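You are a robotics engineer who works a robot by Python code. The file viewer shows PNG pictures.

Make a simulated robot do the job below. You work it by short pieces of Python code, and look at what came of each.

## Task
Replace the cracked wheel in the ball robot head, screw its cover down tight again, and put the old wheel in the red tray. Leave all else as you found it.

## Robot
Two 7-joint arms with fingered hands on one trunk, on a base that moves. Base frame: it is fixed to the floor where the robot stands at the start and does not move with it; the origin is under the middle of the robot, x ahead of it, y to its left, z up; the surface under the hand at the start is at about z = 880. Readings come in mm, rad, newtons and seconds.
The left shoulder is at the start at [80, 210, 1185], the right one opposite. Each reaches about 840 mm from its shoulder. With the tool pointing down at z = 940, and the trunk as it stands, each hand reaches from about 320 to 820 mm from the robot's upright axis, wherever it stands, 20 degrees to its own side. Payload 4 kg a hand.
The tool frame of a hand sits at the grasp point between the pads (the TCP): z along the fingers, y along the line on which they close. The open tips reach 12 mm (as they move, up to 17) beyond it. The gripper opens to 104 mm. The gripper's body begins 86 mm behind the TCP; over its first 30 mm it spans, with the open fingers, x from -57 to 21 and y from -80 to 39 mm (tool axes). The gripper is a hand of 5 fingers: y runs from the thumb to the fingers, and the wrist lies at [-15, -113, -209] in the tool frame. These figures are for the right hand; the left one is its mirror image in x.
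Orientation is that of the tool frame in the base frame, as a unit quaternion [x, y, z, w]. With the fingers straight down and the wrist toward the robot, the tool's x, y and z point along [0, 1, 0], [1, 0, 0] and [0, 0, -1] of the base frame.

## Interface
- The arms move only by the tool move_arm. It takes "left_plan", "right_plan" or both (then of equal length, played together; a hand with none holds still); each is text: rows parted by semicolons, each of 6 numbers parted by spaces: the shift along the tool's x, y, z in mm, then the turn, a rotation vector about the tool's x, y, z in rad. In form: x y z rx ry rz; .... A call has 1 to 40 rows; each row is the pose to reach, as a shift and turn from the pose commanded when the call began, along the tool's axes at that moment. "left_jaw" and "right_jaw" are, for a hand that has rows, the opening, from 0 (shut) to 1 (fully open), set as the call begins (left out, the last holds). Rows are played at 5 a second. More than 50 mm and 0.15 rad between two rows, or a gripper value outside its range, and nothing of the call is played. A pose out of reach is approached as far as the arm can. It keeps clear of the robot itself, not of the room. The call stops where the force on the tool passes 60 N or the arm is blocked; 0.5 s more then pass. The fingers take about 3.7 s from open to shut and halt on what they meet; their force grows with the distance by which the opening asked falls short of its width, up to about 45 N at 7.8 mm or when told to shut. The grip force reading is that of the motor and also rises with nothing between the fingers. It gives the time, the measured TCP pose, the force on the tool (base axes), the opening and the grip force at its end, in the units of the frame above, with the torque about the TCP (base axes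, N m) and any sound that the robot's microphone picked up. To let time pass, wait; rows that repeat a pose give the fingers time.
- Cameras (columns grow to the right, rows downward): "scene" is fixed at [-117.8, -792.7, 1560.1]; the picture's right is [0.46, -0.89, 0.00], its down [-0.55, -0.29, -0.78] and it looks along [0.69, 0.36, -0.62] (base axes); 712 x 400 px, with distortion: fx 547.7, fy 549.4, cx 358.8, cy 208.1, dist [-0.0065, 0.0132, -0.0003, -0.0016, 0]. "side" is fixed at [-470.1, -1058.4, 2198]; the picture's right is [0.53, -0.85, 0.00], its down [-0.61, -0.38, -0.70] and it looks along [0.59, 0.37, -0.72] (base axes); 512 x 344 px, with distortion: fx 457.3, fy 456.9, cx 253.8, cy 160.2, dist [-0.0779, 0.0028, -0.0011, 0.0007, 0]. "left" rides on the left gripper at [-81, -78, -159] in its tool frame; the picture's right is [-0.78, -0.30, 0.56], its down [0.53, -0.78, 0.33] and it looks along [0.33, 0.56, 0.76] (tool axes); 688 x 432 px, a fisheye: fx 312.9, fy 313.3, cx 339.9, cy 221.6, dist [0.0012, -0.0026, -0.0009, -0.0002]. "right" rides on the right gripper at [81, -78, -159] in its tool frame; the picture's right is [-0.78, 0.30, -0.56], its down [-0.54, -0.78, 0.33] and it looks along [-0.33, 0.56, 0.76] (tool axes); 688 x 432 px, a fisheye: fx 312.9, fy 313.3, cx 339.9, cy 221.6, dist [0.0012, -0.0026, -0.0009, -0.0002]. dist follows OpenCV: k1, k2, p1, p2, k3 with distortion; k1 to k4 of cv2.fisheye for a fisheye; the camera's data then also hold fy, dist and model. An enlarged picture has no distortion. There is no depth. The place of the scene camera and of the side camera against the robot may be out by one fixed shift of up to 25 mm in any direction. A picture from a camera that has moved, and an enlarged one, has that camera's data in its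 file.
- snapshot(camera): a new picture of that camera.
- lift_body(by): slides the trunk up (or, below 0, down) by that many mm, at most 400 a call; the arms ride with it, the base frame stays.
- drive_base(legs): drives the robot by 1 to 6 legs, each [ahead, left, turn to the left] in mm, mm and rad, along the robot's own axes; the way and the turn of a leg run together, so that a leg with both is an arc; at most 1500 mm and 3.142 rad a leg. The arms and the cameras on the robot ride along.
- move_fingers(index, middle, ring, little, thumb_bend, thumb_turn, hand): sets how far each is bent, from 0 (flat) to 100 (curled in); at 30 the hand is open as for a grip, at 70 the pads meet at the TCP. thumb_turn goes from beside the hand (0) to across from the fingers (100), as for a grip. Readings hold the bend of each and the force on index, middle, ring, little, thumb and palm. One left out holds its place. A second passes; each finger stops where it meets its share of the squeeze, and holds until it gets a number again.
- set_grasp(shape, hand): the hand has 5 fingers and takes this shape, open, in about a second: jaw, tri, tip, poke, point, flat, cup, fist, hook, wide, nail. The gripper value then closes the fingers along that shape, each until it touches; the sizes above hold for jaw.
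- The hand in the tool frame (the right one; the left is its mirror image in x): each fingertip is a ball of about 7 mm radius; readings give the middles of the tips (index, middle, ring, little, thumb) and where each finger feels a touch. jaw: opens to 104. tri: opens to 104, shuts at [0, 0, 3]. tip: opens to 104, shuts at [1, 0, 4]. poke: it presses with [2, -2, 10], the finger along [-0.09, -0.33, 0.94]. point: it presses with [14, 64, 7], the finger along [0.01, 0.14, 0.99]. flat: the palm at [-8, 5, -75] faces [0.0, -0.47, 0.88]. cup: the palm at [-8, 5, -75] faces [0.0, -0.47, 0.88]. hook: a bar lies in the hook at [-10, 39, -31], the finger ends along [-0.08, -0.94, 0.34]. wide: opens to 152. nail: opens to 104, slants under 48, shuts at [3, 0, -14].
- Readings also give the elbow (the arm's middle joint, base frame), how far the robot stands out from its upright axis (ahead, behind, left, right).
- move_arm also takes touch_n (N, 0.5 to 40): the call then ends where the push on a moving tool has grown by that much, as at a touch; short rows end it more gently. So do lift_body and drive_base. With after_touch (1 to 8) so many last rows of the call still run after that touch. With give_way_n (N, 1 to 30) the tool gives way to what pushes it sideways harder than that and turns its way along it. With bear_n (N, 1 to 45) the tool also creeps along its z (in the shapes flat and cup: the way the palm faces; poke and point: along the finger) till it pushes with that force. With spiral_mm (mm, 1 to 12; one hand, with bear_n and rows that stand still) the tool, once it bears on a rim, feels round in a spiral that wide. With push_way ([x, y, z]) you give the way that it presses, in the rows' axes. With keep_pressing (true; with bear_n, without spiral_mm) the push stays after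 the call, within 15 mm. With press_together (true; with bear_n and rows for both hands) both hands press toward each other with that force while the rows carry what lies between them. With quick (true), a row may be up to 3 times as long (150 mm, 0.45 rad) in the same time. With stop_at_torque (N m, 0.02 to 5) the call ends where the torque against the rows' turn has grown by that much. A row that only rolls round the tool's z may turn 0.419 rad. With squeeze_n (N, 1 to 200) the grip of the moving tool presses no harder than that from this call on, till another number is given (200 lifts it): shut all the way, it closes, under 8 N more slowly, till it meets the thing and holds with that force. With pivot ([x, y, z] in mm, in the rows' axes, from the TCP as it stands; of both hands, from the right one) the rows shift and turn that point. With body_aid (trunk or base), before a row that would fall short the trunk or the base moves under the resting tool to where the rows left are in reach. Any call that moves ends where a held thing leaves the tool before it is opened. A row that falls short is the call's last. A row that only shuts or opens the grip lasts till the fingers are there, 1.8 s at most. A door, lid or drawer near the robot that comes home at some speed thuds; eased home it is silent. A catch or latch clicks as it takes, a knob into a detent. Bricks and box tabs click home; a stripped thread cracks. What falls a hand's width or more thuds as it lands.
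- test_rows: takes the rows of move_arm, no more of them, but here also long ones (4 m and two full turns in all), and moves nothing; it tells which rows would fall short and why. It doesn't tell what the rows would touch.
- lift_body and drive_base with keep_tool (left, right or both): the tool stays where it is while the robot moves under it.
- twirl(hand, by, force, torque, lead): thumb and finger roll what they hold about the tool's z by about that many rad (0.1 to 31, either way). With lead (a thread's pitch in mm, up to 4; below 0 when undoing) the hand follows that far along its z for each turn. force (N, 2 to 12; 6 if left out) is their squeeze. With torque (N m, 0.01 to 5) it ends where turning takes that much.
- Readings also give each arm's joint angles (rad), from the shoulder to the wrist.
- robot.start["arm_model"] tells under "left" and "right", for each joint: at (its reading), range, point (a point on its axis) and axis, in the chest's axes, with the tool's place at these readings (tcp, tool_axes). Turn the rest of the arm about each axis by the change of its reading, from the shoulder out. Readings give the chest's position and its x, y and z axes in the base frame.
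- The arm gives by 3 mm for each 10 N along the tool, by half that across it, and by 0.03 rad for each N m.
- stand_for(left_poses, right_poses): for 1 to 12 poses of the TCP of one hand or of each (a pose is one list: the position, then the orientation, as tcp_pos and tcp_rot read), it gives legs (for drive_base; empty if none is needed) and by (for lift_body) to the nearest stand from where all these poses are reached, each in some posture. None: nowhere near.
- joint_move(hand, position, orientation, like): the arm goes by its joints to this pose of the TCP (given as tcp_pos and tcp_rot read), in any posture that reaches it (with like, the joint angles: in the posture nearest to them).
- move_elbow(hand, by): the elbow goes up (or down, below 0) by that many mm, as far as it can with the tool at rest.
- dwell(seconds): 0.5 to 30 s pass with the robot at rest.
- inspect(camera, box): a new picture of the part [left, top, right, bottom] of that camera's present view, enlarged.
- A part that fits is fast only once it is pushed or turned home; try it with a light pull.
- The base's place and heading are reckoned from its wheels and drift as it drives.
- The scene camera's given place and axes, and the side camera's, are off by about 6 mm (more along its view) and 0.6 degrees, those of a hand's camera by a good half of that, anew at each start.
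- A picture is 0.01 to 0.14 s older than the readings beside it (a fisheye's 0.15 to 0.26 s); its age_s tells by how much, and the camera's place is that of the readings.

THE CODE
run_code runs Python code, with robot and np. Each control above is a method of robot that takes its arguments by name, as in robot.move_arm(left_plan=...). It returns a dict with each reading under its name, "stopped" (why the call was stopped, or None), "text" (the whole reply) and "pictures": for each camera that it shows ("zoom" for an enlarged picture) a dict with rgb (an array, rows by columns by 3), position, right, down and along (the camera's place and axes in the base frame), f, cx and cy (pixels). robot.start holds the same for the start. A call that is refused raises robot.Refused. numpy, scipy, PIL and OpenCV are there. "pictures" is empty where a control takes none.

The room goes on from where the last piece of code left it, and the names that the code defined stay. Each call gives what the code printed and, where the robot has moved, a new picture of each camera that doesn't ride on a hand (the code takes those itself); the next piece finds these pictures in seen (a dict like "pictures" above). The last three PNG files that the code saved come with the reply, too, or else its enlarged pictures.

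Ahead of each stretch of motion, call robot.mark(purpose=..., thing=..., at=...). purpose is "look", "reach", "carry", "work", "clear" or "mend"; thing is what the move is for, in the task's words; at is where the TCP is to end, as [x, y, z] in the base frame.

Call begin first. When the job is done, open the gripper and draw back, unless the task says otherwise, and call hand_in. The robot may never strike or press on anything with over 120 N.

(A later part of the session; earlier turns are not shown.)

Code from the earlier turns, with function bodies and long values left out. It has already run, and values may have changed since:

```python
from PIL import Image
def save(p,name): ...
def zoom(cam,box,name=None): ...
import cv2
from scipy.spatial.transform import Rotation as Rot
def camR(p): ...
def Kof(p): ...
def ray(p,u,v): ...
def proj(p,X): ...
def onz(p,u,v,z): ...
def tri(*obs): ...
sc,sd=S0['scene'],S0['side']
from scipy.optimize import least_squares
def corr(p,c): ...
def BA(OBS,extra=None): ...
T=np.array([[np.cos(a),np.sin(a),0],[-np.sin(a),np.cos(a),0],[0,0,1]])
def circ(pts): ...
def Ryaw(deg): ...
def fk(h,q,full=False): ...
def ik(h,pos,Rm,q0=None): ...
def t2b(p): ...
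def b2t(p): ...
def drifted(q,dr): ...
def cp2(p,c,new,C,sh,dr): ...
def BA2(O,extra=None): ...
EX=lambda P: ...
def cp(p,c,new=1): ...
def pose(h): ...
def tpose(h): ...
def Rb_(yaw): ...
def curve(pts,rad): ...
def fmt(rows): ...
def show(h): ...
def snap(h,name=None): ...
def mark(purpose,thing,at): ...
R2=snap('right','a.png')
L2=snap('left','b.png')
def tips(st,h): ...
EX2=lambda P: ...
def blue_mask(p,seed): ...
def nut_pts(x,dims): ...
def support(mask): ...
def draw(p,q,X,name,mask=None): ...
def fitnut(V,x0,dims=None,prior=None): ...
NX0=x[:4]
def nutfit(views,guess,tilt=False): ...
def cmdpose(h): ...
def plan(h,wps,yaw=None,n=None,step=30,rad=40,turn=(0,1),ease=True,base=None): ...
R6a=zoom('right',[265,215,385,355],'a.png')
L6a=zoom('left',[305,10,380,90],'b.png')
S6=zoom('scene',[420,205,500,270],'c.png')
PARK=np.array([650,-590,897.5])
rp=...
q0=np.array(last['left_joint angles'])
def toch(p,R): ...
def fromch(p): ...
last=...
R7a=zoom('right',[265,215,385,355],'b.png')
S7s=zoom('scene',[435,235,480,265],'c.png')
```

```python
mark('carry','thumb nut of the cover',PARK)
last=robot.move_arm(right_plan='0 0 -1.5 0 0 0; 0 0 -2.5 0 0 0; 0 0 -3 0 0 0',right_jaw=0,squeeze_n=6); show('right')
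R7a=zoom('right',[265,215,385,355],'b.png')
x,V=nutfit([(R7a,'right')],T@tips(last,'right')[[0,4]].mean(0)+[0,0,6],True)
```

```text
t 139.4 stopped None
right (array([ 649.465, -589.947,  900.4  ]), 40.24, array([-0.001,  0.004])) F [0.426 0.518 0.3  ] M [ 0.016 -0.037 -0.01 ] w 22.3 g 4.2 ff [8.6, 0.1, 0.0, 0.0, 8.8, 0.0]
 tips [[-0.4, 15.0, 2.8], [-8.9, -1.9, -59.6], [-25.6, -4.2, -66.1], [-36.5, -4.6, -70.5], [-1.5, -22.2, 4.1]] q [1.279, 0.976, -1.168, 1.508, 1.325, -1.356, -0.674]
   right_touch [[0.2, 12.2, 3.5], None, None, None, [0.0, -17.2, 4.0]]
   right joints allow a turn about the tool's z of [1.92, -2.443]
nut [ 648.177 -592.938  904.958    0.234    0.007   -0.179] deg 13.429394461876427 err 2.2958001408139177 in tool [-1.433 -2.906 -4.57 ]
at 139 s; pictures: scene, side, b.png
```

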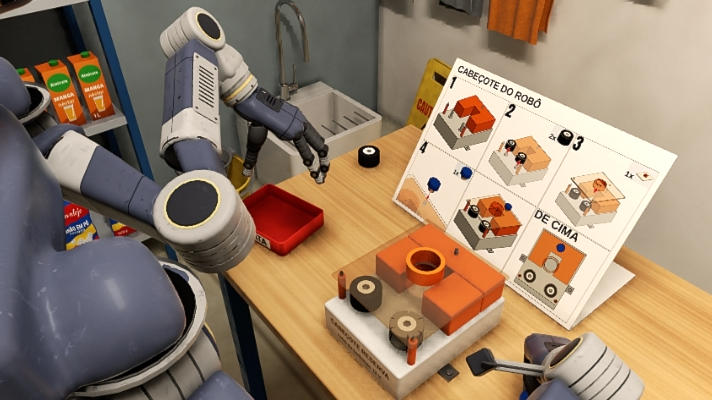

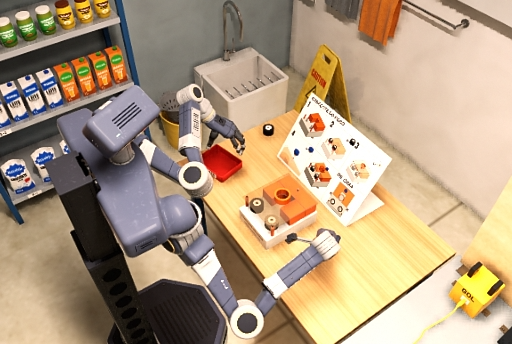

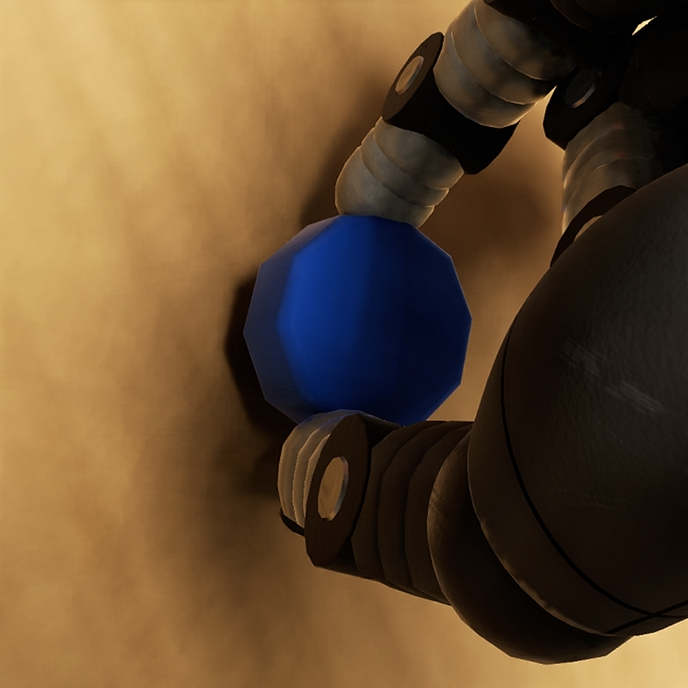

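```python
last=robot.move_arm(right_plan=fmt([[0,0,z,0,0,0] for z in (1,2,3,4,4.8,5.5)]),touch_n=1.5); show('right')
mark('clear','thumb nut of the cover',tpose('right')[0])
last=robot.move_arm(right_plan='0 0 0 0 0 0',right_jaw=0.45); show('right')
R8a=zoom('right',[265,215,385,355],'b.png'); st8=dict(last)
x,V=nutfit([(R8a,'right')],[649,-592,901],True)
x,V=nutfit([(R8a,'right')],[649,-592,901]); NP=x
```

```text
t 140.5 stopped stopped in row 3 (right hand): the force on the tool changed by as much as was asked; the commanded pose now lies on the row's line, as far along as the tool got
right (array([ 649.678, -590.181,  899.9  ]), 40.24, array([-0.001,  0.004])) F [ 0.071 -0.406  0.4  ] M [ 0.001  0.022 -0.02 ] w 24.6 g 4.8 ff [5.0, 0.0, 0.0, 0.0, 4.7, 0.0]
 tips [[-0.6, 19.3, 3.9], [-8.5, -2.4, -57.0], [-24.9, -5.0, -63.9], [-36.3, -6.4, -68.4], [-0.5, -20.8, 3.9]] q [1.279, 0.974, -1.168, 1.504, 1.325, -1.356, -0.677]
   right_touch [[-0.5, 13.9, 3.9], None, None, None, [0.3, -14.7, 3.1]]
   right joints allow a turn about the tool's z of [1.92, -2.443]
   stopped in row 3 (right hand) the force on the tool changed by as much as was asked; the commanded pose now lies on the row's line, as far along as the tool got
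t 142.2 stopped None
right (array([ 651.252, -590.028,  900.8  ]), 40.24, array([-0.001,  0.004])) F [-0.792  0.304 -0.2  ] M [-0.001 -0.022 -0.02 ] w 45.4 g 0.1 ff [0.0, 0.1, 0.0, 0.0, 0.0, 0.0]
 tips [[-0.1, 30.4, 3.3], [-9.2, -4.1, -48.0], [-25.1, -6.7, -56.7], [-36.8, -6.8, -62.6], [0.1, -30.9, 2.9]] q [1.278, 0.974, -1.168, 1.504, 1.323, -1.354, -0.677]
   left_mean force [-0.05, -0.12, -0.25]
   right_mean force [-0.04, 0.08, 0.04]
   right joints allow a turn about the tool's z of [1.92, -2.443]
nut [ 649.606 -589.129  904.335   -0.005   -0.001   -0.073] deg 35.71230576319806 err 1.539450915793325 in tool [ 1.763 -0.668 -3.53 ]
nut [ 649.601 -589.083  905.281   -0.011] deg 35.37605724931052 err 1.9096471489386682 in tool [ 1.805 -0.641 -4.475]
at 142 s; pictures: scene, side, b.png
```

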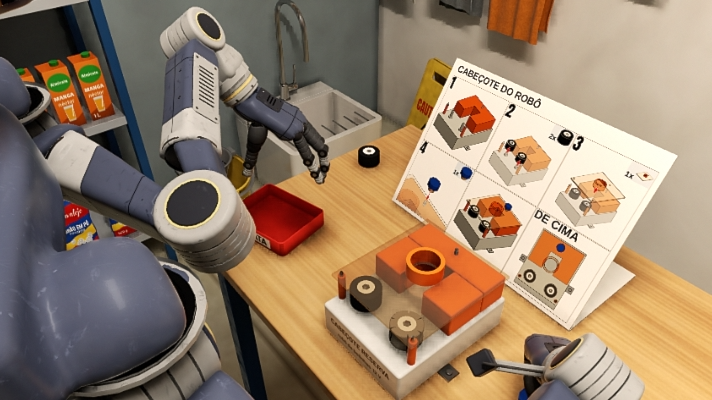

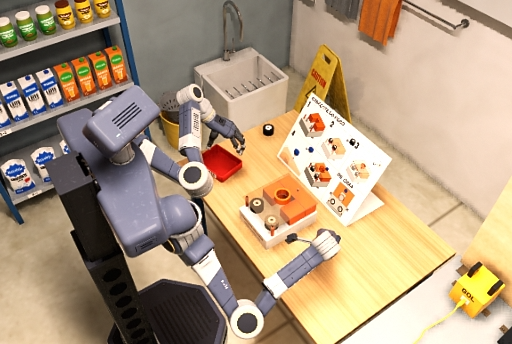

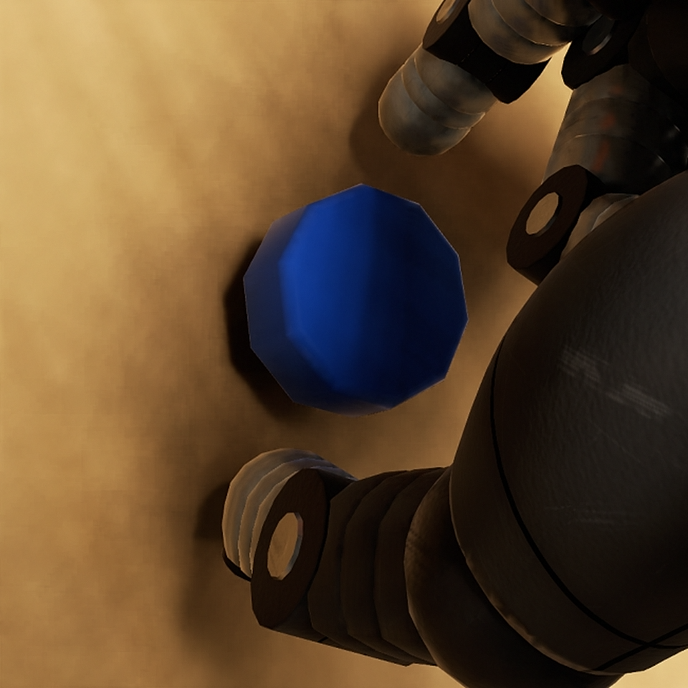

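```python
RING=np.array([635.5,-390.2,1007])
mark('reach','cover of the ball robot head',RING)
rp=plan('right',[[650,-590,1060],[635.5,-390.2,1060],[635.5,-390.2,1042]],20,rad=[70,20],turn=(0.15,0.95),n=15)
last=robot.move_arm(right_plan=rp,right_jaw=0.9); show('right')
last=robot.set_grasp(shape='tri',hand='right'); show('right')
R9=snap('right','a.png')
R9a=zoom('right',[230,170,400,400],'b.png')
L9a=zoom('left',[330,0,450,100],'c.png'); st9=dict(last)
```

```text
t 145.7 stopped None
right (array([ 635.991, -391.381, 1041.7  ]), 20.01, array([-0.001, -0.006])) F [ 0.274  0.122 -0.4  ] M [0.   0.   0.02] w 93.2 g 0.1 ff [0.0, 0.1, 0.1, 0.1, 0.0, 0.0]
 tips [[0.3, 54.1, 5.0], [-9.2, -4.1, -48.0], [-25.6, -7.0, -56.3], [-35.7, -7.7, -62.1], [0.3, -54.3, 2.9]] q [0.84, 1.347, -1.14, 1.944, 1.103, -1.532, 0.606]
   right joints allow a turn about the tool's z of [2.094, -2.793]
t 146.6 stopped None
right (array([ 635.503, -391.269, 1042.   ]), 20.01, array([-0.001, -0.006])) F [ 0.65  -0.477  0.3  ] M [-0.005 -0.013  0.02 ] w 101.2 g 0.1 ff [0.0, 0.0, 0.1, 0.0, 0.1, 0.1]
 tips [[8.0, 54.4, 4.3], [-10.5, 55.5, 4.0], [-25.6, -7.0, -56.3], [-35.7, -7.7, -62.1], [0.7, -58.9, 2.6]] q [0.838, 1.347, -1.138, 1.946, 1.103, -1.534, 0.606]
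at 147 s; pictures: scene, side, a.png, b.png, c.png
```

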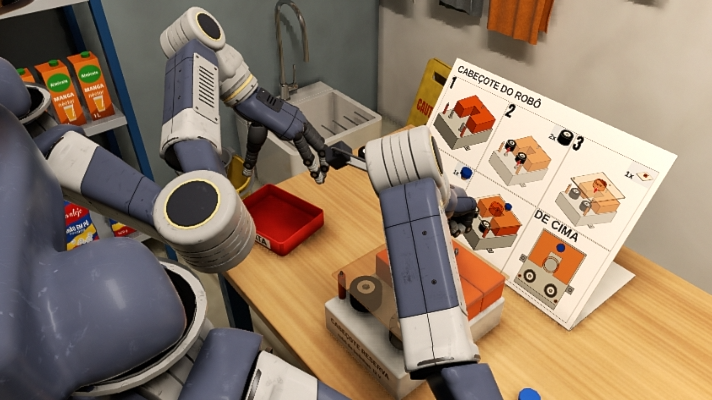

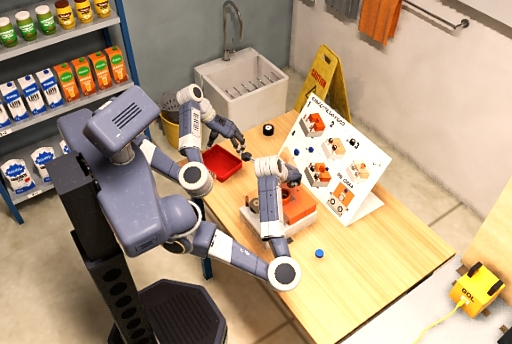

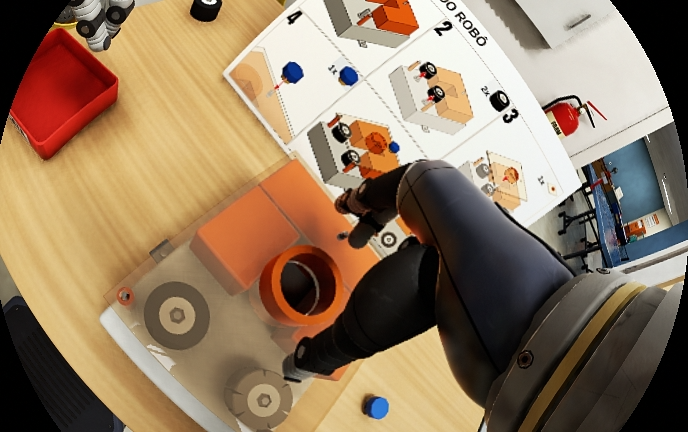

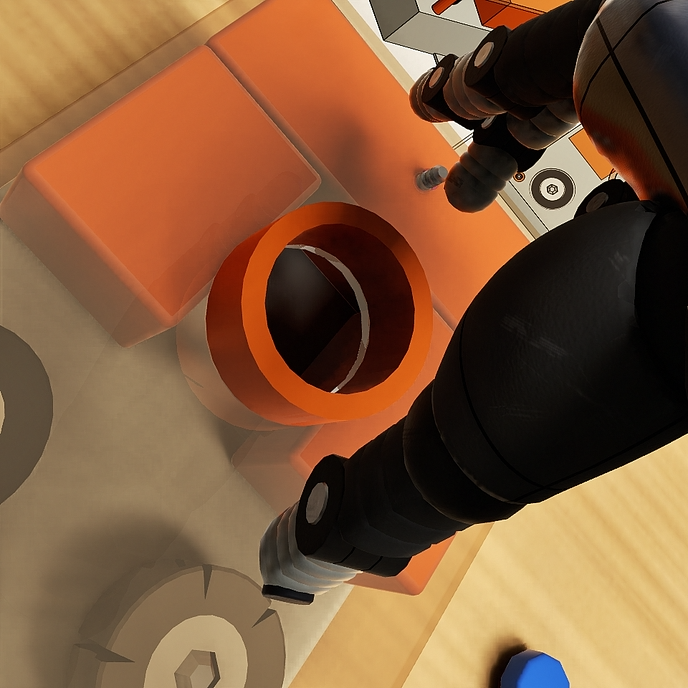

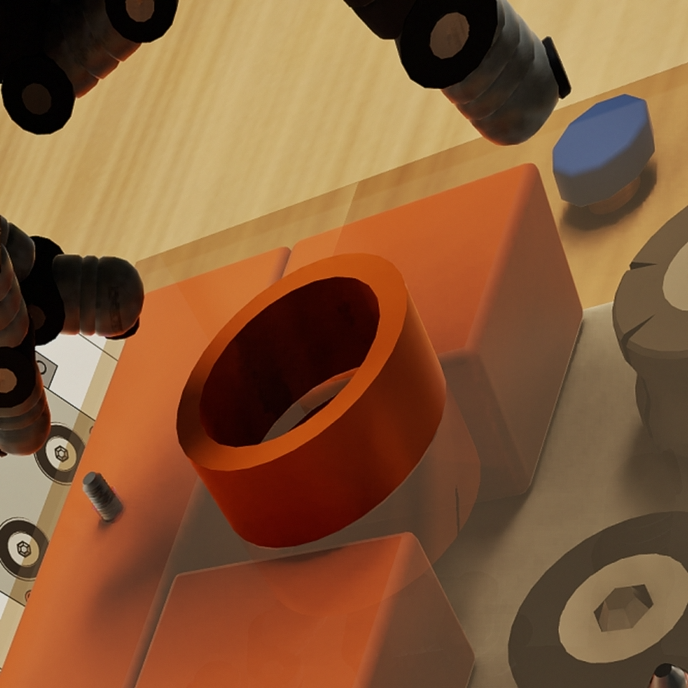

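```python
for z in(1014,1015.5,1017):
  print('ring',circ([T@onz(cp(R9a,'right'),u,v,z) for u,v in[(336,223),(276,260),(265,303),(296,375),(338,393),(396,371),(417,315),(393,255)]]),circ([T@onz(cp(L9a,'left'),u,v,z) for u,v in[(335,277),(375,292),(378,335),(337,398),(250,446),(208,436),(201,400),(240,325)]]))
print('stud top',T@tri((cp(R9a,'right'),441,173),(cp(L9a,'left'),91,477),(cp(S7s,'scene'),348,178))[0])
R9b=zoom('right',[232,372,296,430],'a.png')
R9c=zoom('right',[145,285,210,347],'b.png')
R9d=zoom('right',[355,388,398,428],'c.png')
print('tray',[T@tri(*o)[0] for o in[((cp(R9,'right'),118,78),(cp(L2,'left'),338,305),(cp(R2,'right'),143,72)),((cp(L2,'left'),441,315),(cp(R2,'right'),48,103))]])
```

```text
ring (array([ 636.944, -390.937]), np.float64(22.133201752722513), np.float64(0.5417168116051307)) (array([ 638.133, -392.166]), np.float64(22.38892414604285), np.float64(1.0175611193750846))
ring (array([ 636.145, -390.559]), np.float64(21.95573561702848), np.float64(0.5373732742098625)) (array([ 636.737, -390.31 ]), np.float64(22.223652623316838), np.float64(1.0100496429462353))
ring (array([ 635.345, -390.18 ]), np.float64(21.778269481338487), np.float64(0.5330297368174328)) (array([ 635.34 , -388.454]), np.float64(22.05838110057939), np.float64(1.002538166532478))
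stud top [ 703.112 -388.846  999.024]
tray [array([ 653.193, -104.503,  918.948]), array([ 536.785, -131.173,  918.586])]
at 147 s; pictures: a.png, b.png, c.png
```

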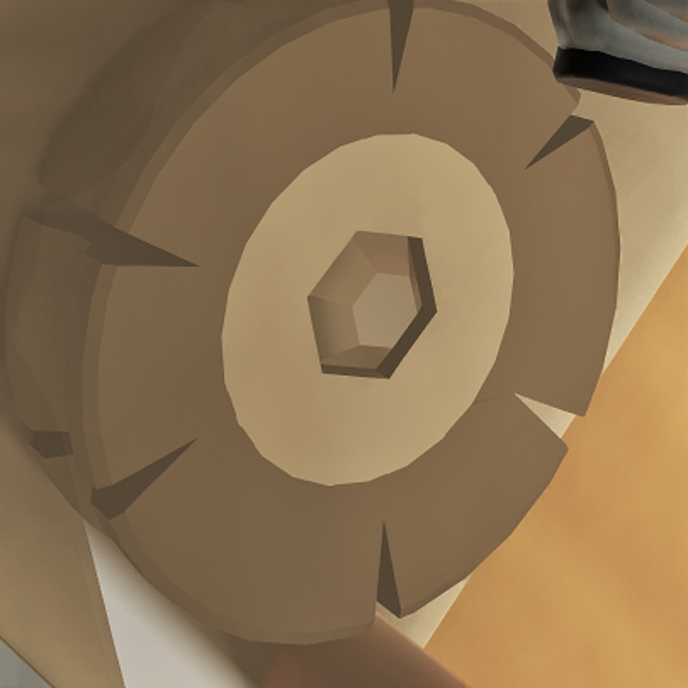

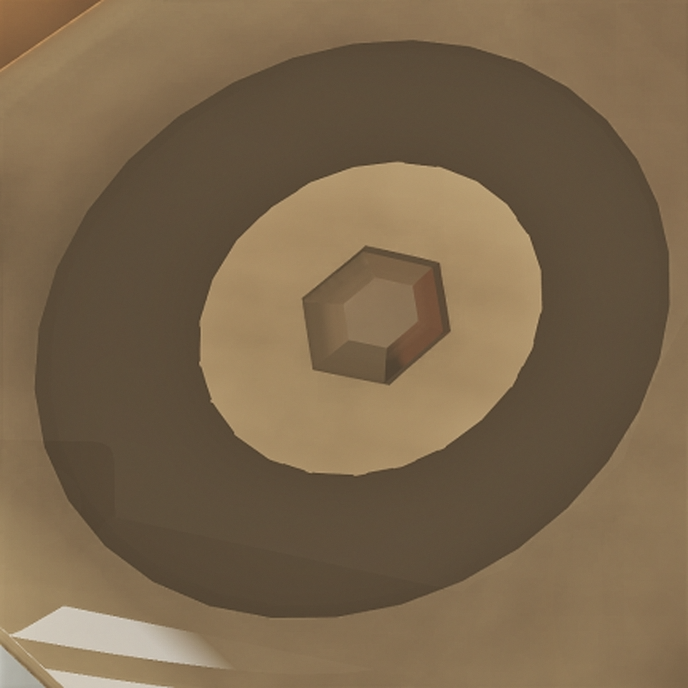

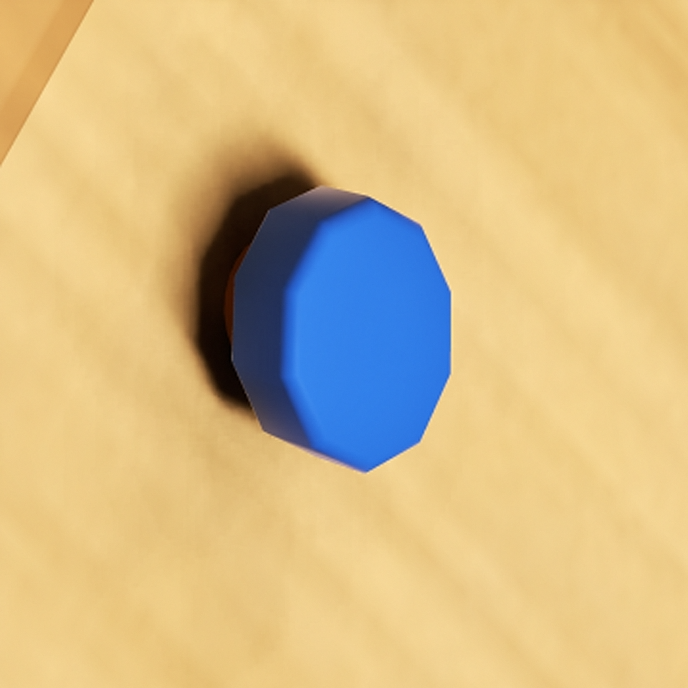

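```python
RING=np.array([636.2,-390.3,1007.5])
mark('reach','cover of the ball robot head',RING)
last=robot.move_arm(right_plan=plan('right',[RING],20,n=6),right_jaw=0.68); show('right')
last=robot.move_arm(right_plan='0 0 0 0 0 0',right_jaw=0,squeeze_n=16); show('right')
st10=dict(last); CMD10=cmdpose('right')
R10=snap('right','a.png')
R10a=zoom('right',[250,190,410,360],'b.png')
L10b=zoom('left',[425,0,515,130],'c.png')
R10p=zoom('right',[60,255,130,325]); R10s=zoom('right',[340,180,400,240])
```

```text
t 148.1 stopped None
right (array([ 636.071, -389.594, 1006.6  ]), 20.01, array([-0.001, -0.006])) F [-0.051 -0.132 -0.8  ] M [ 0.037  0.016 -0.03 ] w 72.2 g 0.0 ff [0.0, 0.0, 0.1, 0.0, 0.1, 0.0]
 tips [[9.4, 42.6, 3.4], [-8.5, 42.8, 4.2], [-26.1, -7.1, -55.1], [-36.2, -8.2, -60.9], [-0.1, -43.2, 2.9]] q [0.873, 1.267, -1.23, 1.963, 1.016, -1.464, 0.597]
   right joints allow a turn about the tool's z of [2.443, -3.316]
t 150.0 stopped None
right (array([ 636.559, -389.705, 1006.4  ]), 20.01, array([ 0.002, -0.005])) F [ 1.493 -0.649  0.2  ] M [ 0.021 -0.023  0.02 ] w 46.1 g 15.9 ff [7.0, 8.7, 0.1, 0.0, 14.6, 0.1]
 tips [[9.2, 29.3, 4.4], [-8.2, 29.0, 4.2], [-24.4, -7.0, -60.2], [-35.0, -7.8, -66.7], [-0.3, -33.6, 3.6]] q [0.873, 1.267, -1.232, 1.963, 1.014, -1.464, 0.595]
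   left_mean force [0.0, -0.12, -0.28]
   right_mean force [0.62, 0.04, -0.08]
   right_touch [[7.0, 24.9, 3.6], [-8.1, 24.9, 4.6], None, None, [0.1, -28.8, 3.6]]
   right joints allow a turn about the tool's z of [2.443, -3.316]
at 150 s; pictures: scene, side, a.png, b.png, c.png
```

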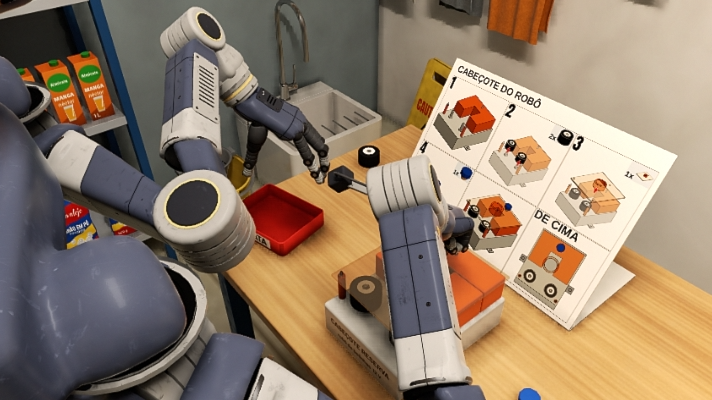

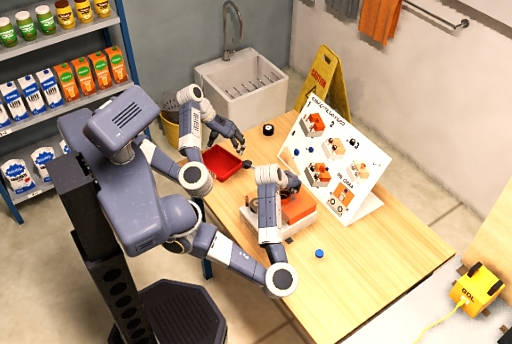

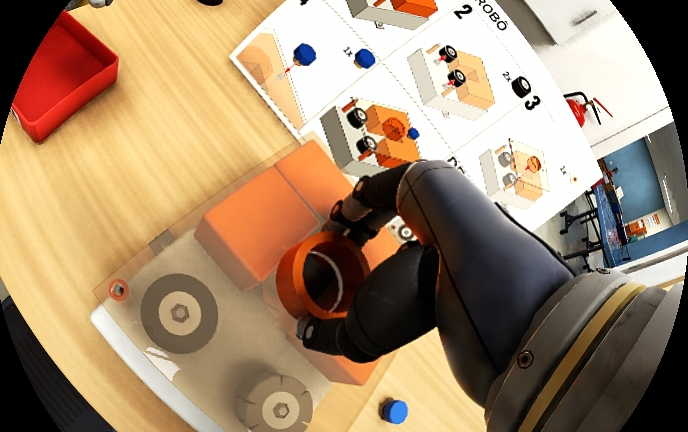

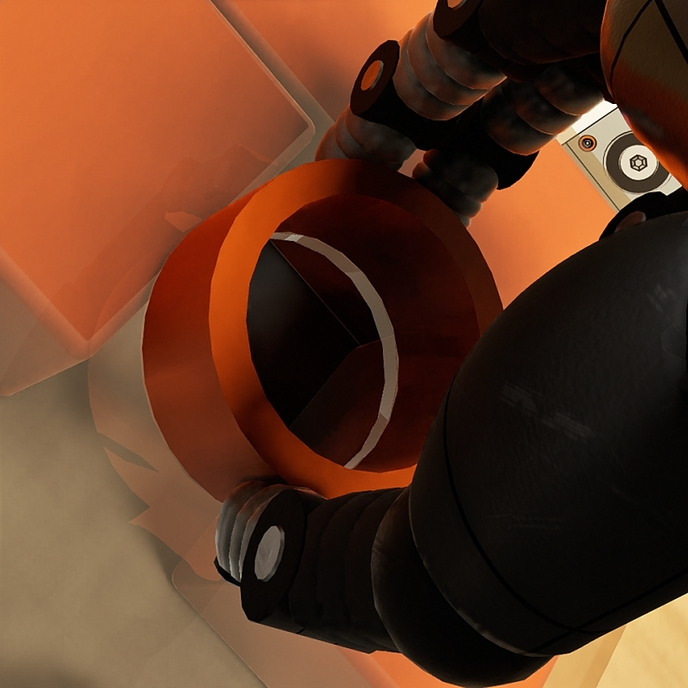

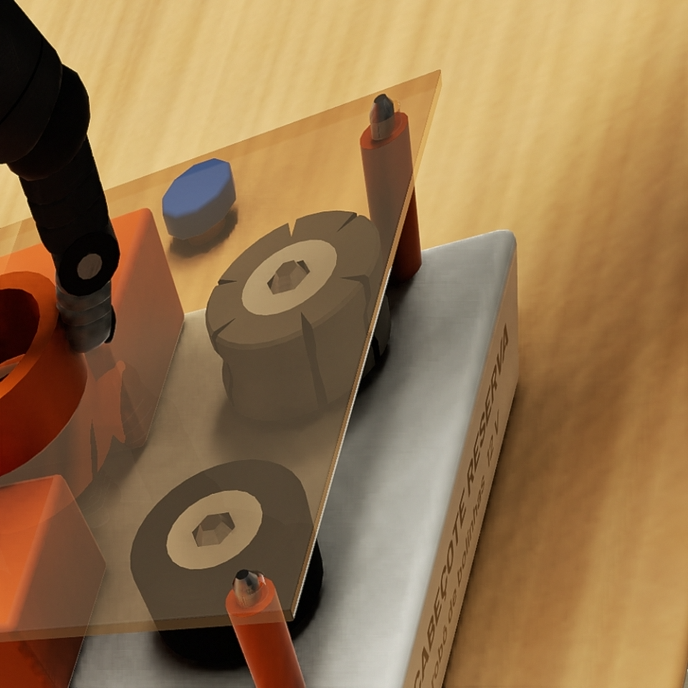

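```python
R10p=zoom('right',[80,260,140,320]); R10q=zoom('right',[280,110,340,170])
HOLD=np.array([620,-680,1040])
mark('carry','cover of the ball robot head',HOLD)
c=T@CMD10[0]
last=robot.move_arm(right_plan=plan('right',[c+[0,0,26]],None,n=7)); show('right')
R11p=zoom('right',[80,260,140,320]); R11q=zoom('right',[280,110,340,170]); R11a=zoom('right',[250,190,410,360],'b.png')
def tile(ps,name,cols=2,sz=500):
    ims=[cv2.resize(np.array(p['rgb']).astype(np.uint8),(sz,sz)) for p in ps]
    Image.fromarray(np.vstack([np.hstack(ims[i:i+cols]) for i in range(0,len(ims),cols)])).save(name)
tile([R10p,R10q,R11p,R11q],'a.png')
L11=zoom('left',[300,0,520,150],'c.png'); st11=dict(last)
```

```text
t 151.7 stopped None
right (array([ 635.585, -391.452, 1033.6  ]), 20.01, array([-0.001, -0.006])) F [ 0.295 -0.416 -1.9  ] M [-0.014 -0.017 -0.02 ] w 45.1 g 16.0 ff [6.9, 8.4, 0.0, 0.0, 15.6, 0.0]
 tips [[9.2, 29.3, 4.4], [-8.2, 29.0, 4.2], [-24.2, -6.2, -64.9], [-36.7, -6.2, -70.9], [-0.3, -33.6, 3.6]] q [0.848, 1.323, -1.159, 1.951, 1.08, -1.518, 0.6]
   right_touch [[6.9, 25.7, 3.9], [-8.4, 24.9, 3.9], None, None, [-0.2, -28.5, 3.6]]
   right joints allow a turn about the tool's z of [2.269, -2.967]
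at 152 s; pictures: scene, side, b.png, a.png, c.png
```

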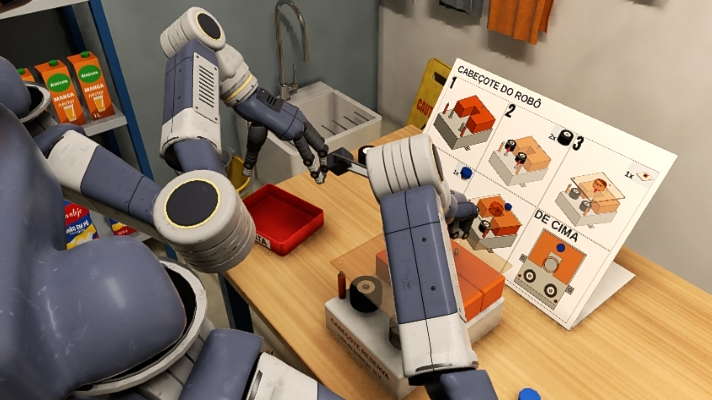

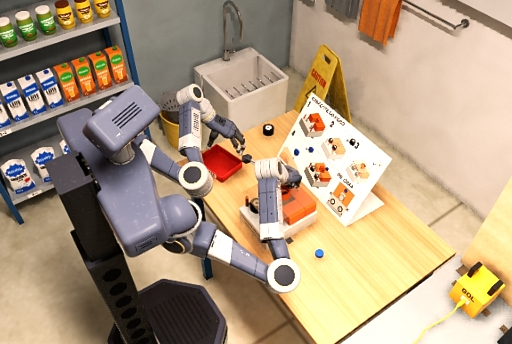

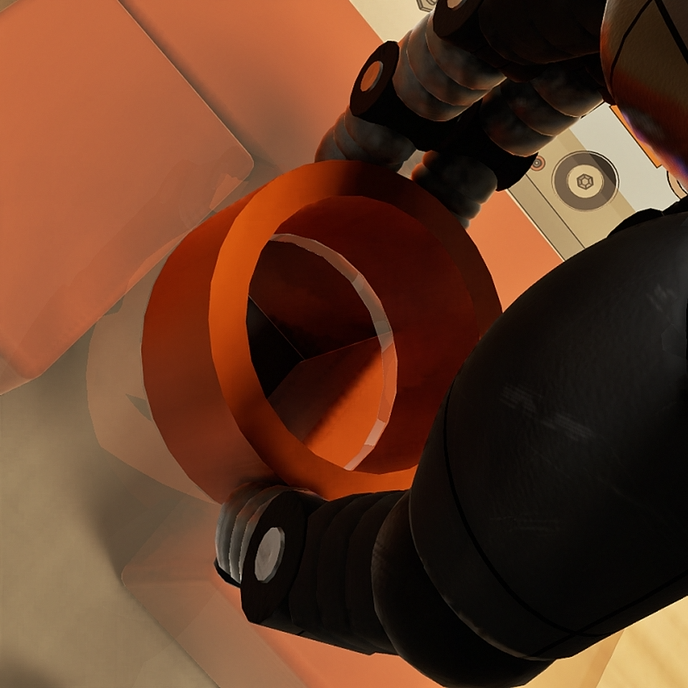

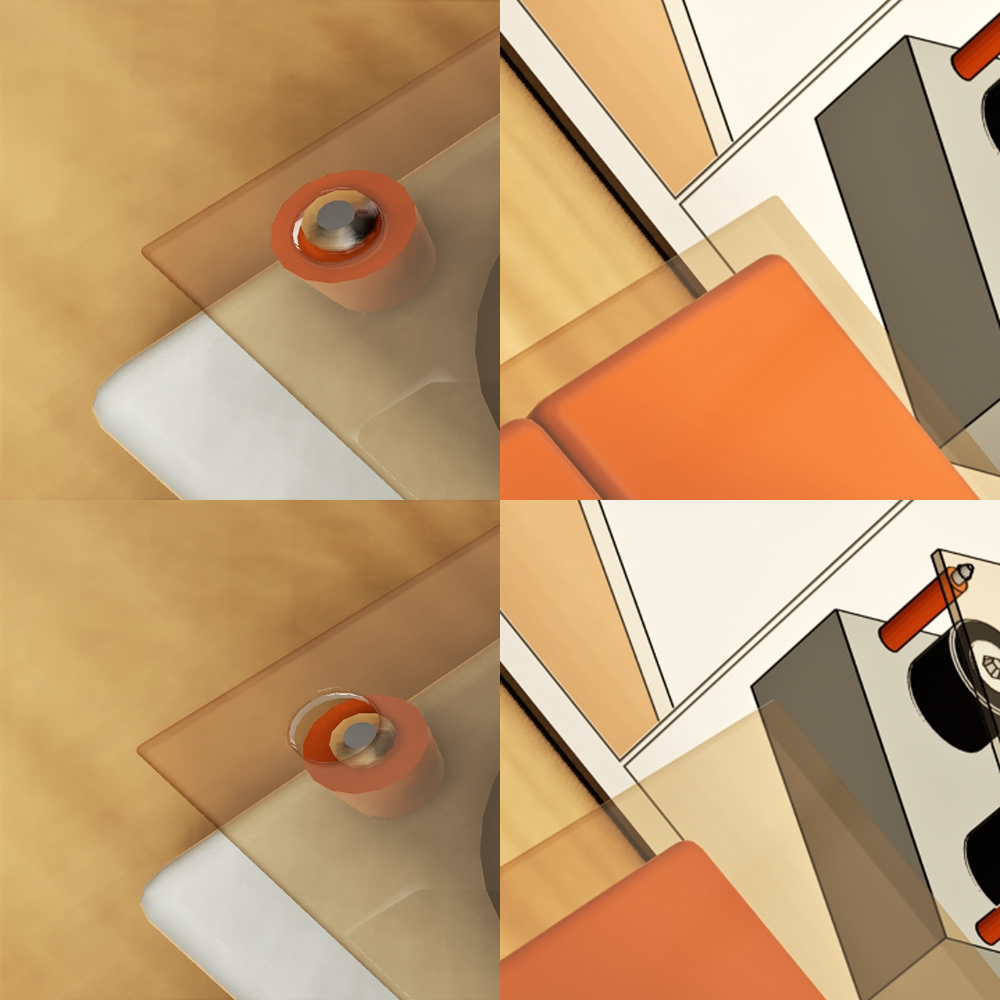

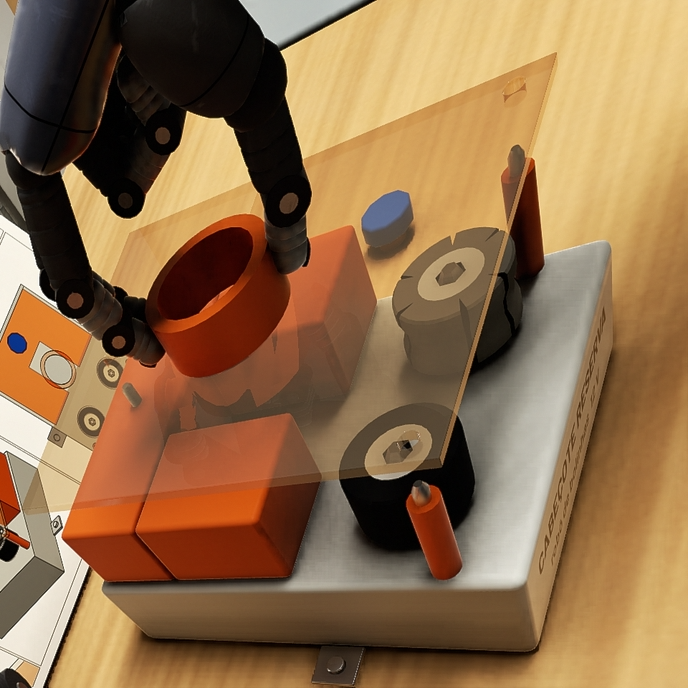

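```python
HOLD=np.array([600,-670,1040])
mark('carry','cover of the ball robot head',HOLD)
last=robot.move_arm(right_plan=plan('right',[HOLD],None,n=13)); show('right')
R12=snap('right','a.png'); L12=snap('left','b.png')
W=np.array([560.9,-434.5,976.0])
q0=np.array(last['left_joint angles'])
q1,e,el=ik('left',*toch([W[0],W[1],1050],-50),np.array([0.5,1.3,-1.2,1.5,0.9,-1.3,0.5]))
def ik3(h,pos,Rm,q0,j3):
    def f(q):
        p,R=fk(h,q); return np.r_[p-pos,300*Rot.from_matrix(R@Rm.T).as_rotvec(),100*(q[2]-j3)]
    return least_squares(f,q0).x
for j3 in(-1.3,-.9,-.6,-.3,0,.3,.6):
    q=ik3('left',*toch([W[0],W[1],1050],-50),q1,j3); print(q.round(2),fromch(fk('left',q,True)[2][3]).round())
q1=ik3('left',*toch([W[0],W[1],1050],-50),q1,-0.8)
for t in np.linspace(0,1,11):
    p,R,pts=fk('left',q0+(q1-q0)*t,True); print(round(t,1),fromch(p).round(),R[:,2].round(2),fromch(pts[3]).round(),fromch(pts[5]).round())
print(robot.test_rows(left_plan=plan('left',[[W[0],W[1],1060],[W[0],W[1],967]],-50))['text'])
```

```text
t 154.8 stopped None
right (array([ 599.152, -670.228, 1039.4  ]), 20.01, array([ 0.002, -0.001])) F [-0.233 -0.213 -1.9  ] M [-0.032 -0.025 -0.04 ] w 45.0 g 16.0 ff [6.7, 8.2, 0.1, 0.0, 15.1, 0.0]
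 tips [[9.2, 29.3, 4.4], [-8.2, 29.0, 4.2], [-24.6, -3.7, -64.9], [-36.7, -6.2, -70.9], [1.0, -34.3, 3.3]] q [1.463, 1.234, -0.974, 1.646, 1.433, -1.545, -0.307]
   right_touch [[7.1, 25.5, 4.2], [-7.7, 24.5, 4.2], None, None, [1.1, -29.4, 3.7]]
   right joints allow a turn about the tool's z of [2.094, -1.571]
[-0.12  1.56 -1.3   1.5   1.11 -1.35  0.73] [ 531.  -50. 1179.]
[-0.28  1.25 -0.9   1.5   0.75 -1.63  0.52] [ 506.  -95. 1082.]
[-0.45  1.1  -0.6   1.5   0.5  -1.76  0.35] [ 471. -136. 1038.]
[-0.65  1.02 -0.3   1.5   0.25 -1.82  0.16] [ 431. -176. 1015.]
[-0.86  0.99  0.    1.5   0.02 -1.85 -0.02] [ 390. -214. 1008.]
[-1.06  1.02  0.3   1.5  -0.22 -1.83 -0.2 ] [ 347. -251. 1015.]
[-1.26  1.1   0.6   1.5  -0.47 -1.77 -0.38] [ 303. -285. 1038.]
0.0 [ 559. -137. 1061.] [ 0. -0. -1.] [ 366. -303. 1172.] [ 489.  -47. 1271.]
0.1 [ 610. -135. 1122.] [ 0.21 -0.   -0.98] [ 385. -290. 1158.] [ 490.  -53. 1311.]
0.2 [ 643. -147. 1185.] [ 0.38 -0.01 -0.92] [ 404. -276. 1145.] [ 486.  -68. 1346.]
0.3 [ 659. -174. 1242.] [ 0.52 -0.03 -0.86] [ 422. -259. 1132.] [ 480.  -92. 1375.]
0.4 [ 662. -217. 1281.] [ 0.6  -0.07 -0.8 ] [ 438. -241. 1120.] [ 474. -124. 1395.]
0.5 [ 655. -268. 1298.] [ 0.63 -0.12 -0.77] [ 453. -221. 1108.] [ 469. -162. 1403.]
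0.6 [ 642. -323. 1289.] [ 0.6  -0.16 -0.78] [ 465. -199. 1098.] [ 468. -202. 1399.]
0.7 [ 626. -373. 1254.] [ 0.52 -0.18 -0.84] [ 476. -177. 1089.] [ 471. -244. 1382.]
0.8 [ 607. -410. 1198.] [ 0.39 -0.15 -0.91] [ 484. -154. 1080.] [ 477. -282. 1352.]
0.9 [ 585. -431. 1128.] [ 0.21 -0.09 -0.97] [ 491. -131. 1072.] [ 487. -314. 1311.]
1.0 [ 561. -435. 1050.] [ 0. -0. -1.] [ 495. -109. 1065.] [ 499. -338. 1259.]
every row is in reach
left fingertips at the last pose, as now bent (base frame): [[346.0, -682.0, 964.0], [363.0, -679.0, 963.0], [379.0, -675.0, 967.0], [393.0, -668.0, 986.0], [319.0, -568.0, 965.0]]
at 155 s; pictures: scene, side, a.png, b.png
```

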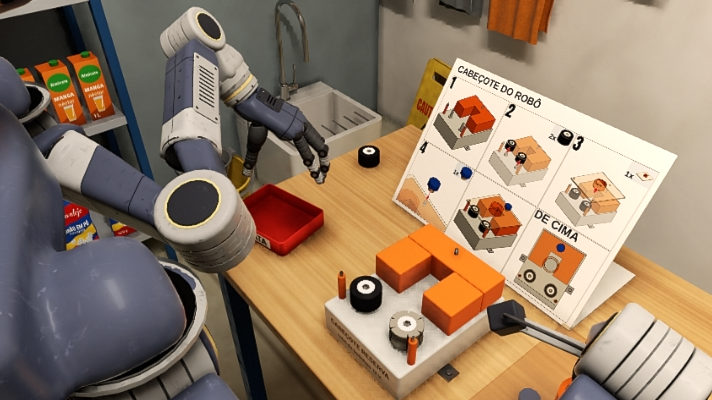

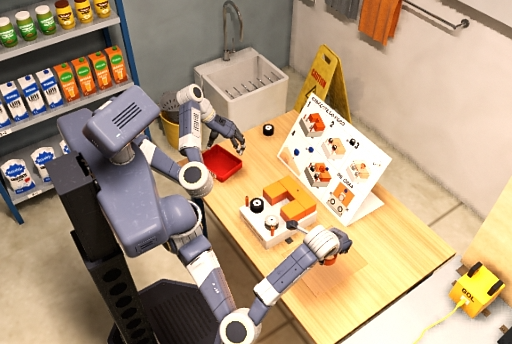

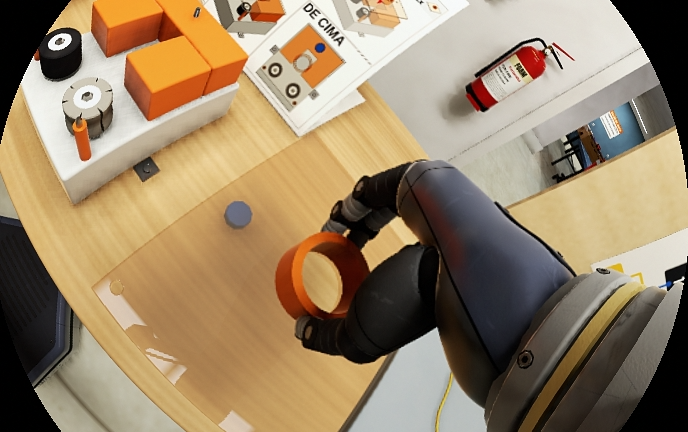

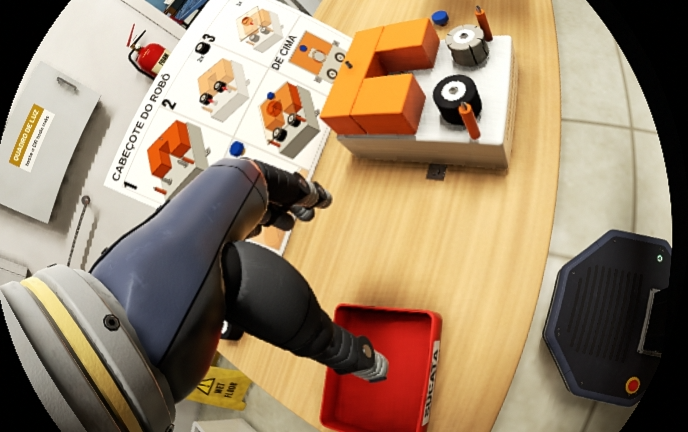

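```python
L12a=zoom('left',[440,15,500,75]); R12a=zoom('right',[55,70,125,140],'c.png'); S12a=zoom('scene',[380,305,440,350])
mark('reach','cracked wheel',[W[0],W[1],967])
last=robot.set_grasp(shape='tri',hand='left'); show('left')
print(robot.test_rows(left_plan=plan('left',[[W[0],W[1],1050],[W[0],W[1],967]],-65))['text'])
lp=plan('left',[[W[0],W[1],1050],[W[0],W[1],1016]],-65,n=16,rad=30,turn=(0.25,0.95))
t=robot.test_rows(left_plan=lp)['text']; print(t)
if t.startswith('every row'):
    last=robot.move_arm(left_plan=lp,left_jaw=0.6); show('left'); print(T@np.array(last['left_elbow']))
    L13=snap('left','a.png'); R13=zoom('right',[30,20,170,170],'b.png'); st13=dict(last)
```

```text
t 155.7 stopped None
left (array([ 559.262, -139.196, 1060.9  ]), -44.93, array([-0.001,  0.002])) F [ 0.883  0.721 -0.2  ] M [ 0.013 -0.005  0.01 ] w 102.1 g 0.0 ff [0.1, 0.0, 0.0, 0.0, 0.0, 0.1]
 tips [[-8.6, 57.9, 2.7], [9.0, 59.2, 4.0], [25.9, -7.3, -51.6], [37.0, -9.5, -55.7], [0.1, -58.9, 2.2]] q [-1.052, 1.541, 1.192, 2.072, -1.04, -2.002, -1.562]
   right_touch [[6.3, 24.8, 3.4], [-8.2, 23.8, 3.5], None, None, [1.1, -29.6, 2.8]]
every row is in reach
left fingertips at the last pose, as now bent (base frame): [[328.0, -683.0, 964.0], [346.0, -684.0, 963.0], [361.0, -616.0, 1019.0], [372.0, -615.0, 1022.0], [335.0, -566.0, 965.0]]
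every row is in reach
left fingertips at the last pose, as now bent (base frame): [[328.0, -683.0, 1013.0], [346.0, -684.0, 1012.0], [361.0, -616.0, 1068.0], [372.0, -615.0, 1071.0], [335.0, -566.0, 1014.0]]
t 159.4 stopped None
left (array([ 560.779, -434.144, 1015.2  ]), -64.87, array([-0.001,  0.002])) F [-0.355  0.061 -0.6  ] M [ 0.028  0.035 -0.02 ] w 61.7 g 0.1 ff [0.1, 0.0, 0.0, 0.0, 0.0, 0.0]
 tips [[-8.7, 38.3, 4.3], [8.7, 37.7, 4.1], [24.6, -6.5, -54.7], [37.1, -9.7, -61.8], [0.5, -39.5, 2.7]] q [-1.51, 1.513, 1.374, 1.487, -0.923, -1.456, -1.082]
   right_touch [[7.8, 25.3, 4.3], [-7.3, 24.3, 4.0], None, None, [-0.8, -29.5, 3.2]]
   left joints allow a turn about the tool's z of [1.745, -1.222]
[ 231.253 -332.839 1166.6  ]
at 159 s; pictures: scene, side, c.png, a.png, b.png
```

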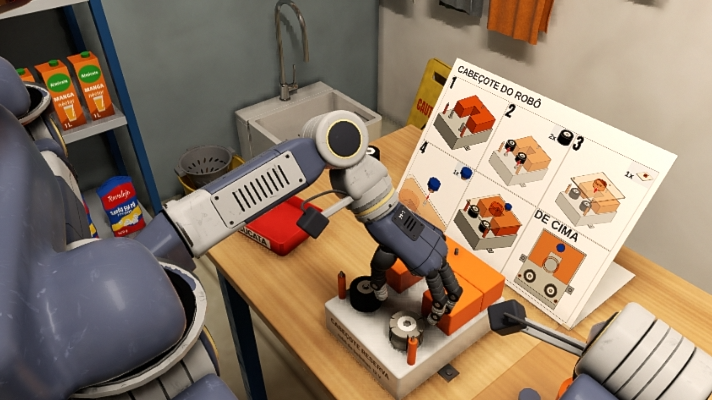

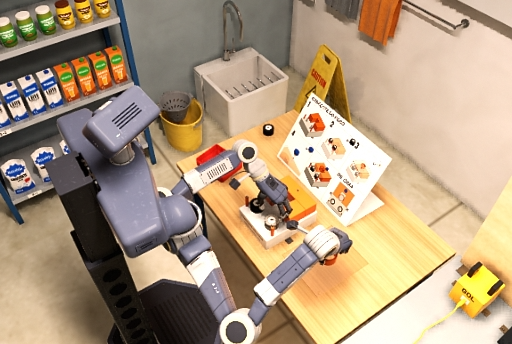

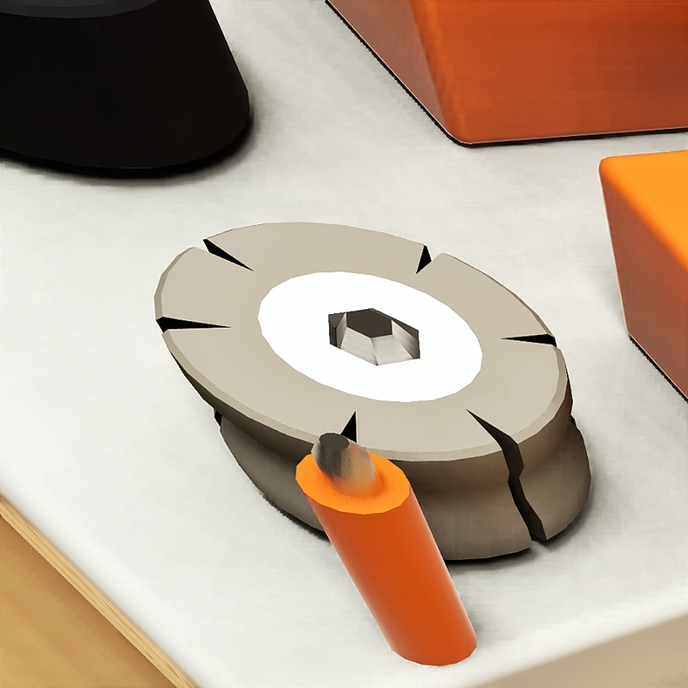

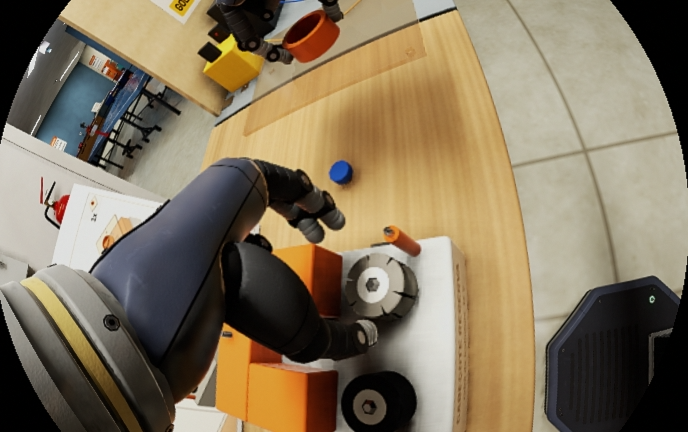

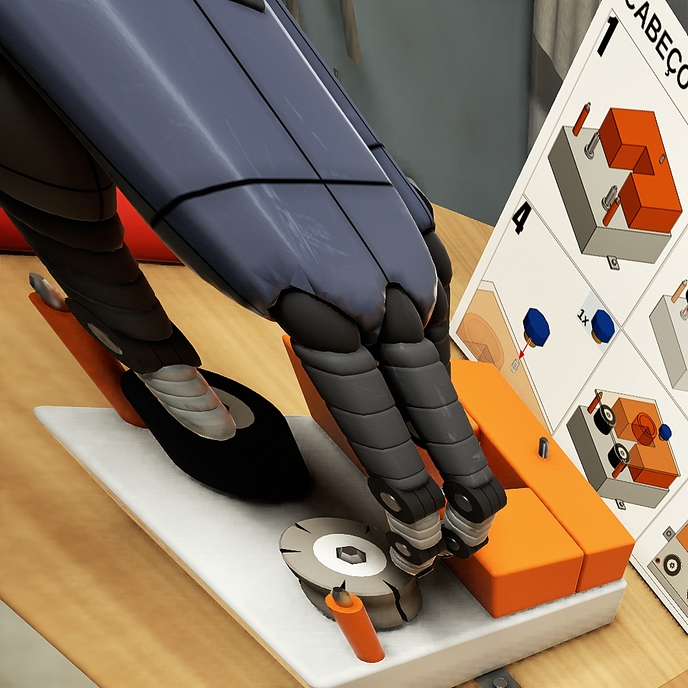

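```python
zoom('side',[110,130,260,250],'a.png')
L13a=zoom('left',[340,222,425,325],'b.png')
L13b=zoom('left',[290,190,360,255],'c.png')
print(last['chest position'],last['chest axes'])
```

```text
[39.6, -288.3, 1189.4] [[0.9169, -0.3992, -0.0019], [0.3992, 0.9169, 0.0026], [0.0007, -0.0031, 1.0]]
at 159 s; pictures: a.png, b.png, c.png
```

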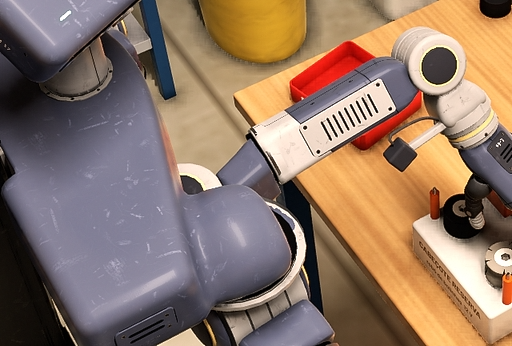

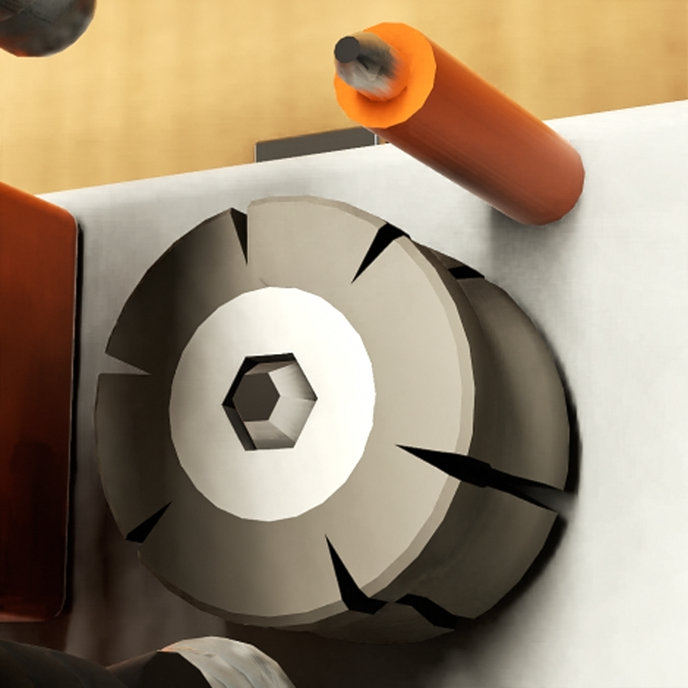

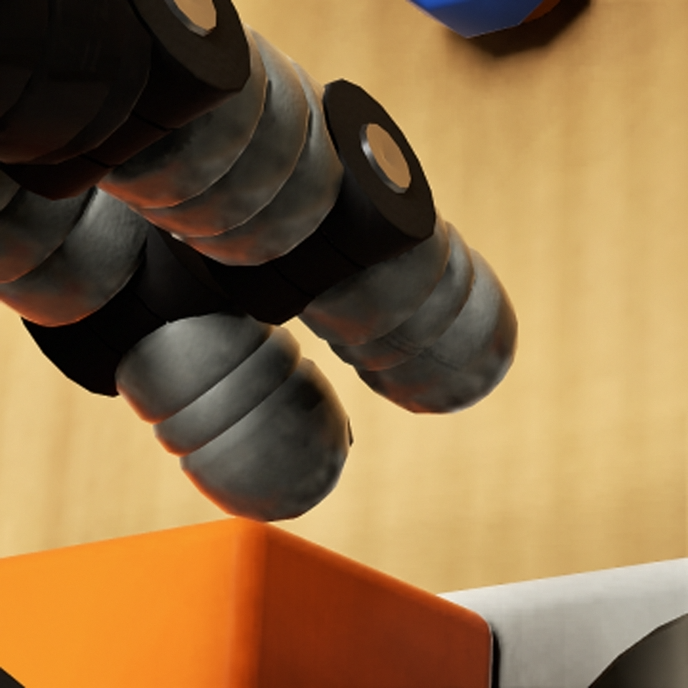

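```python
L13c=zoom('left',[338,370,410,431],'a.png')
S13=zoom('scene',[360,260,470,345],'b.png')
L13d=zoom('left',[210,315,250,355],'c.png')
```

```text
at 159 s; pictures: a.png, b.png, c.png
```

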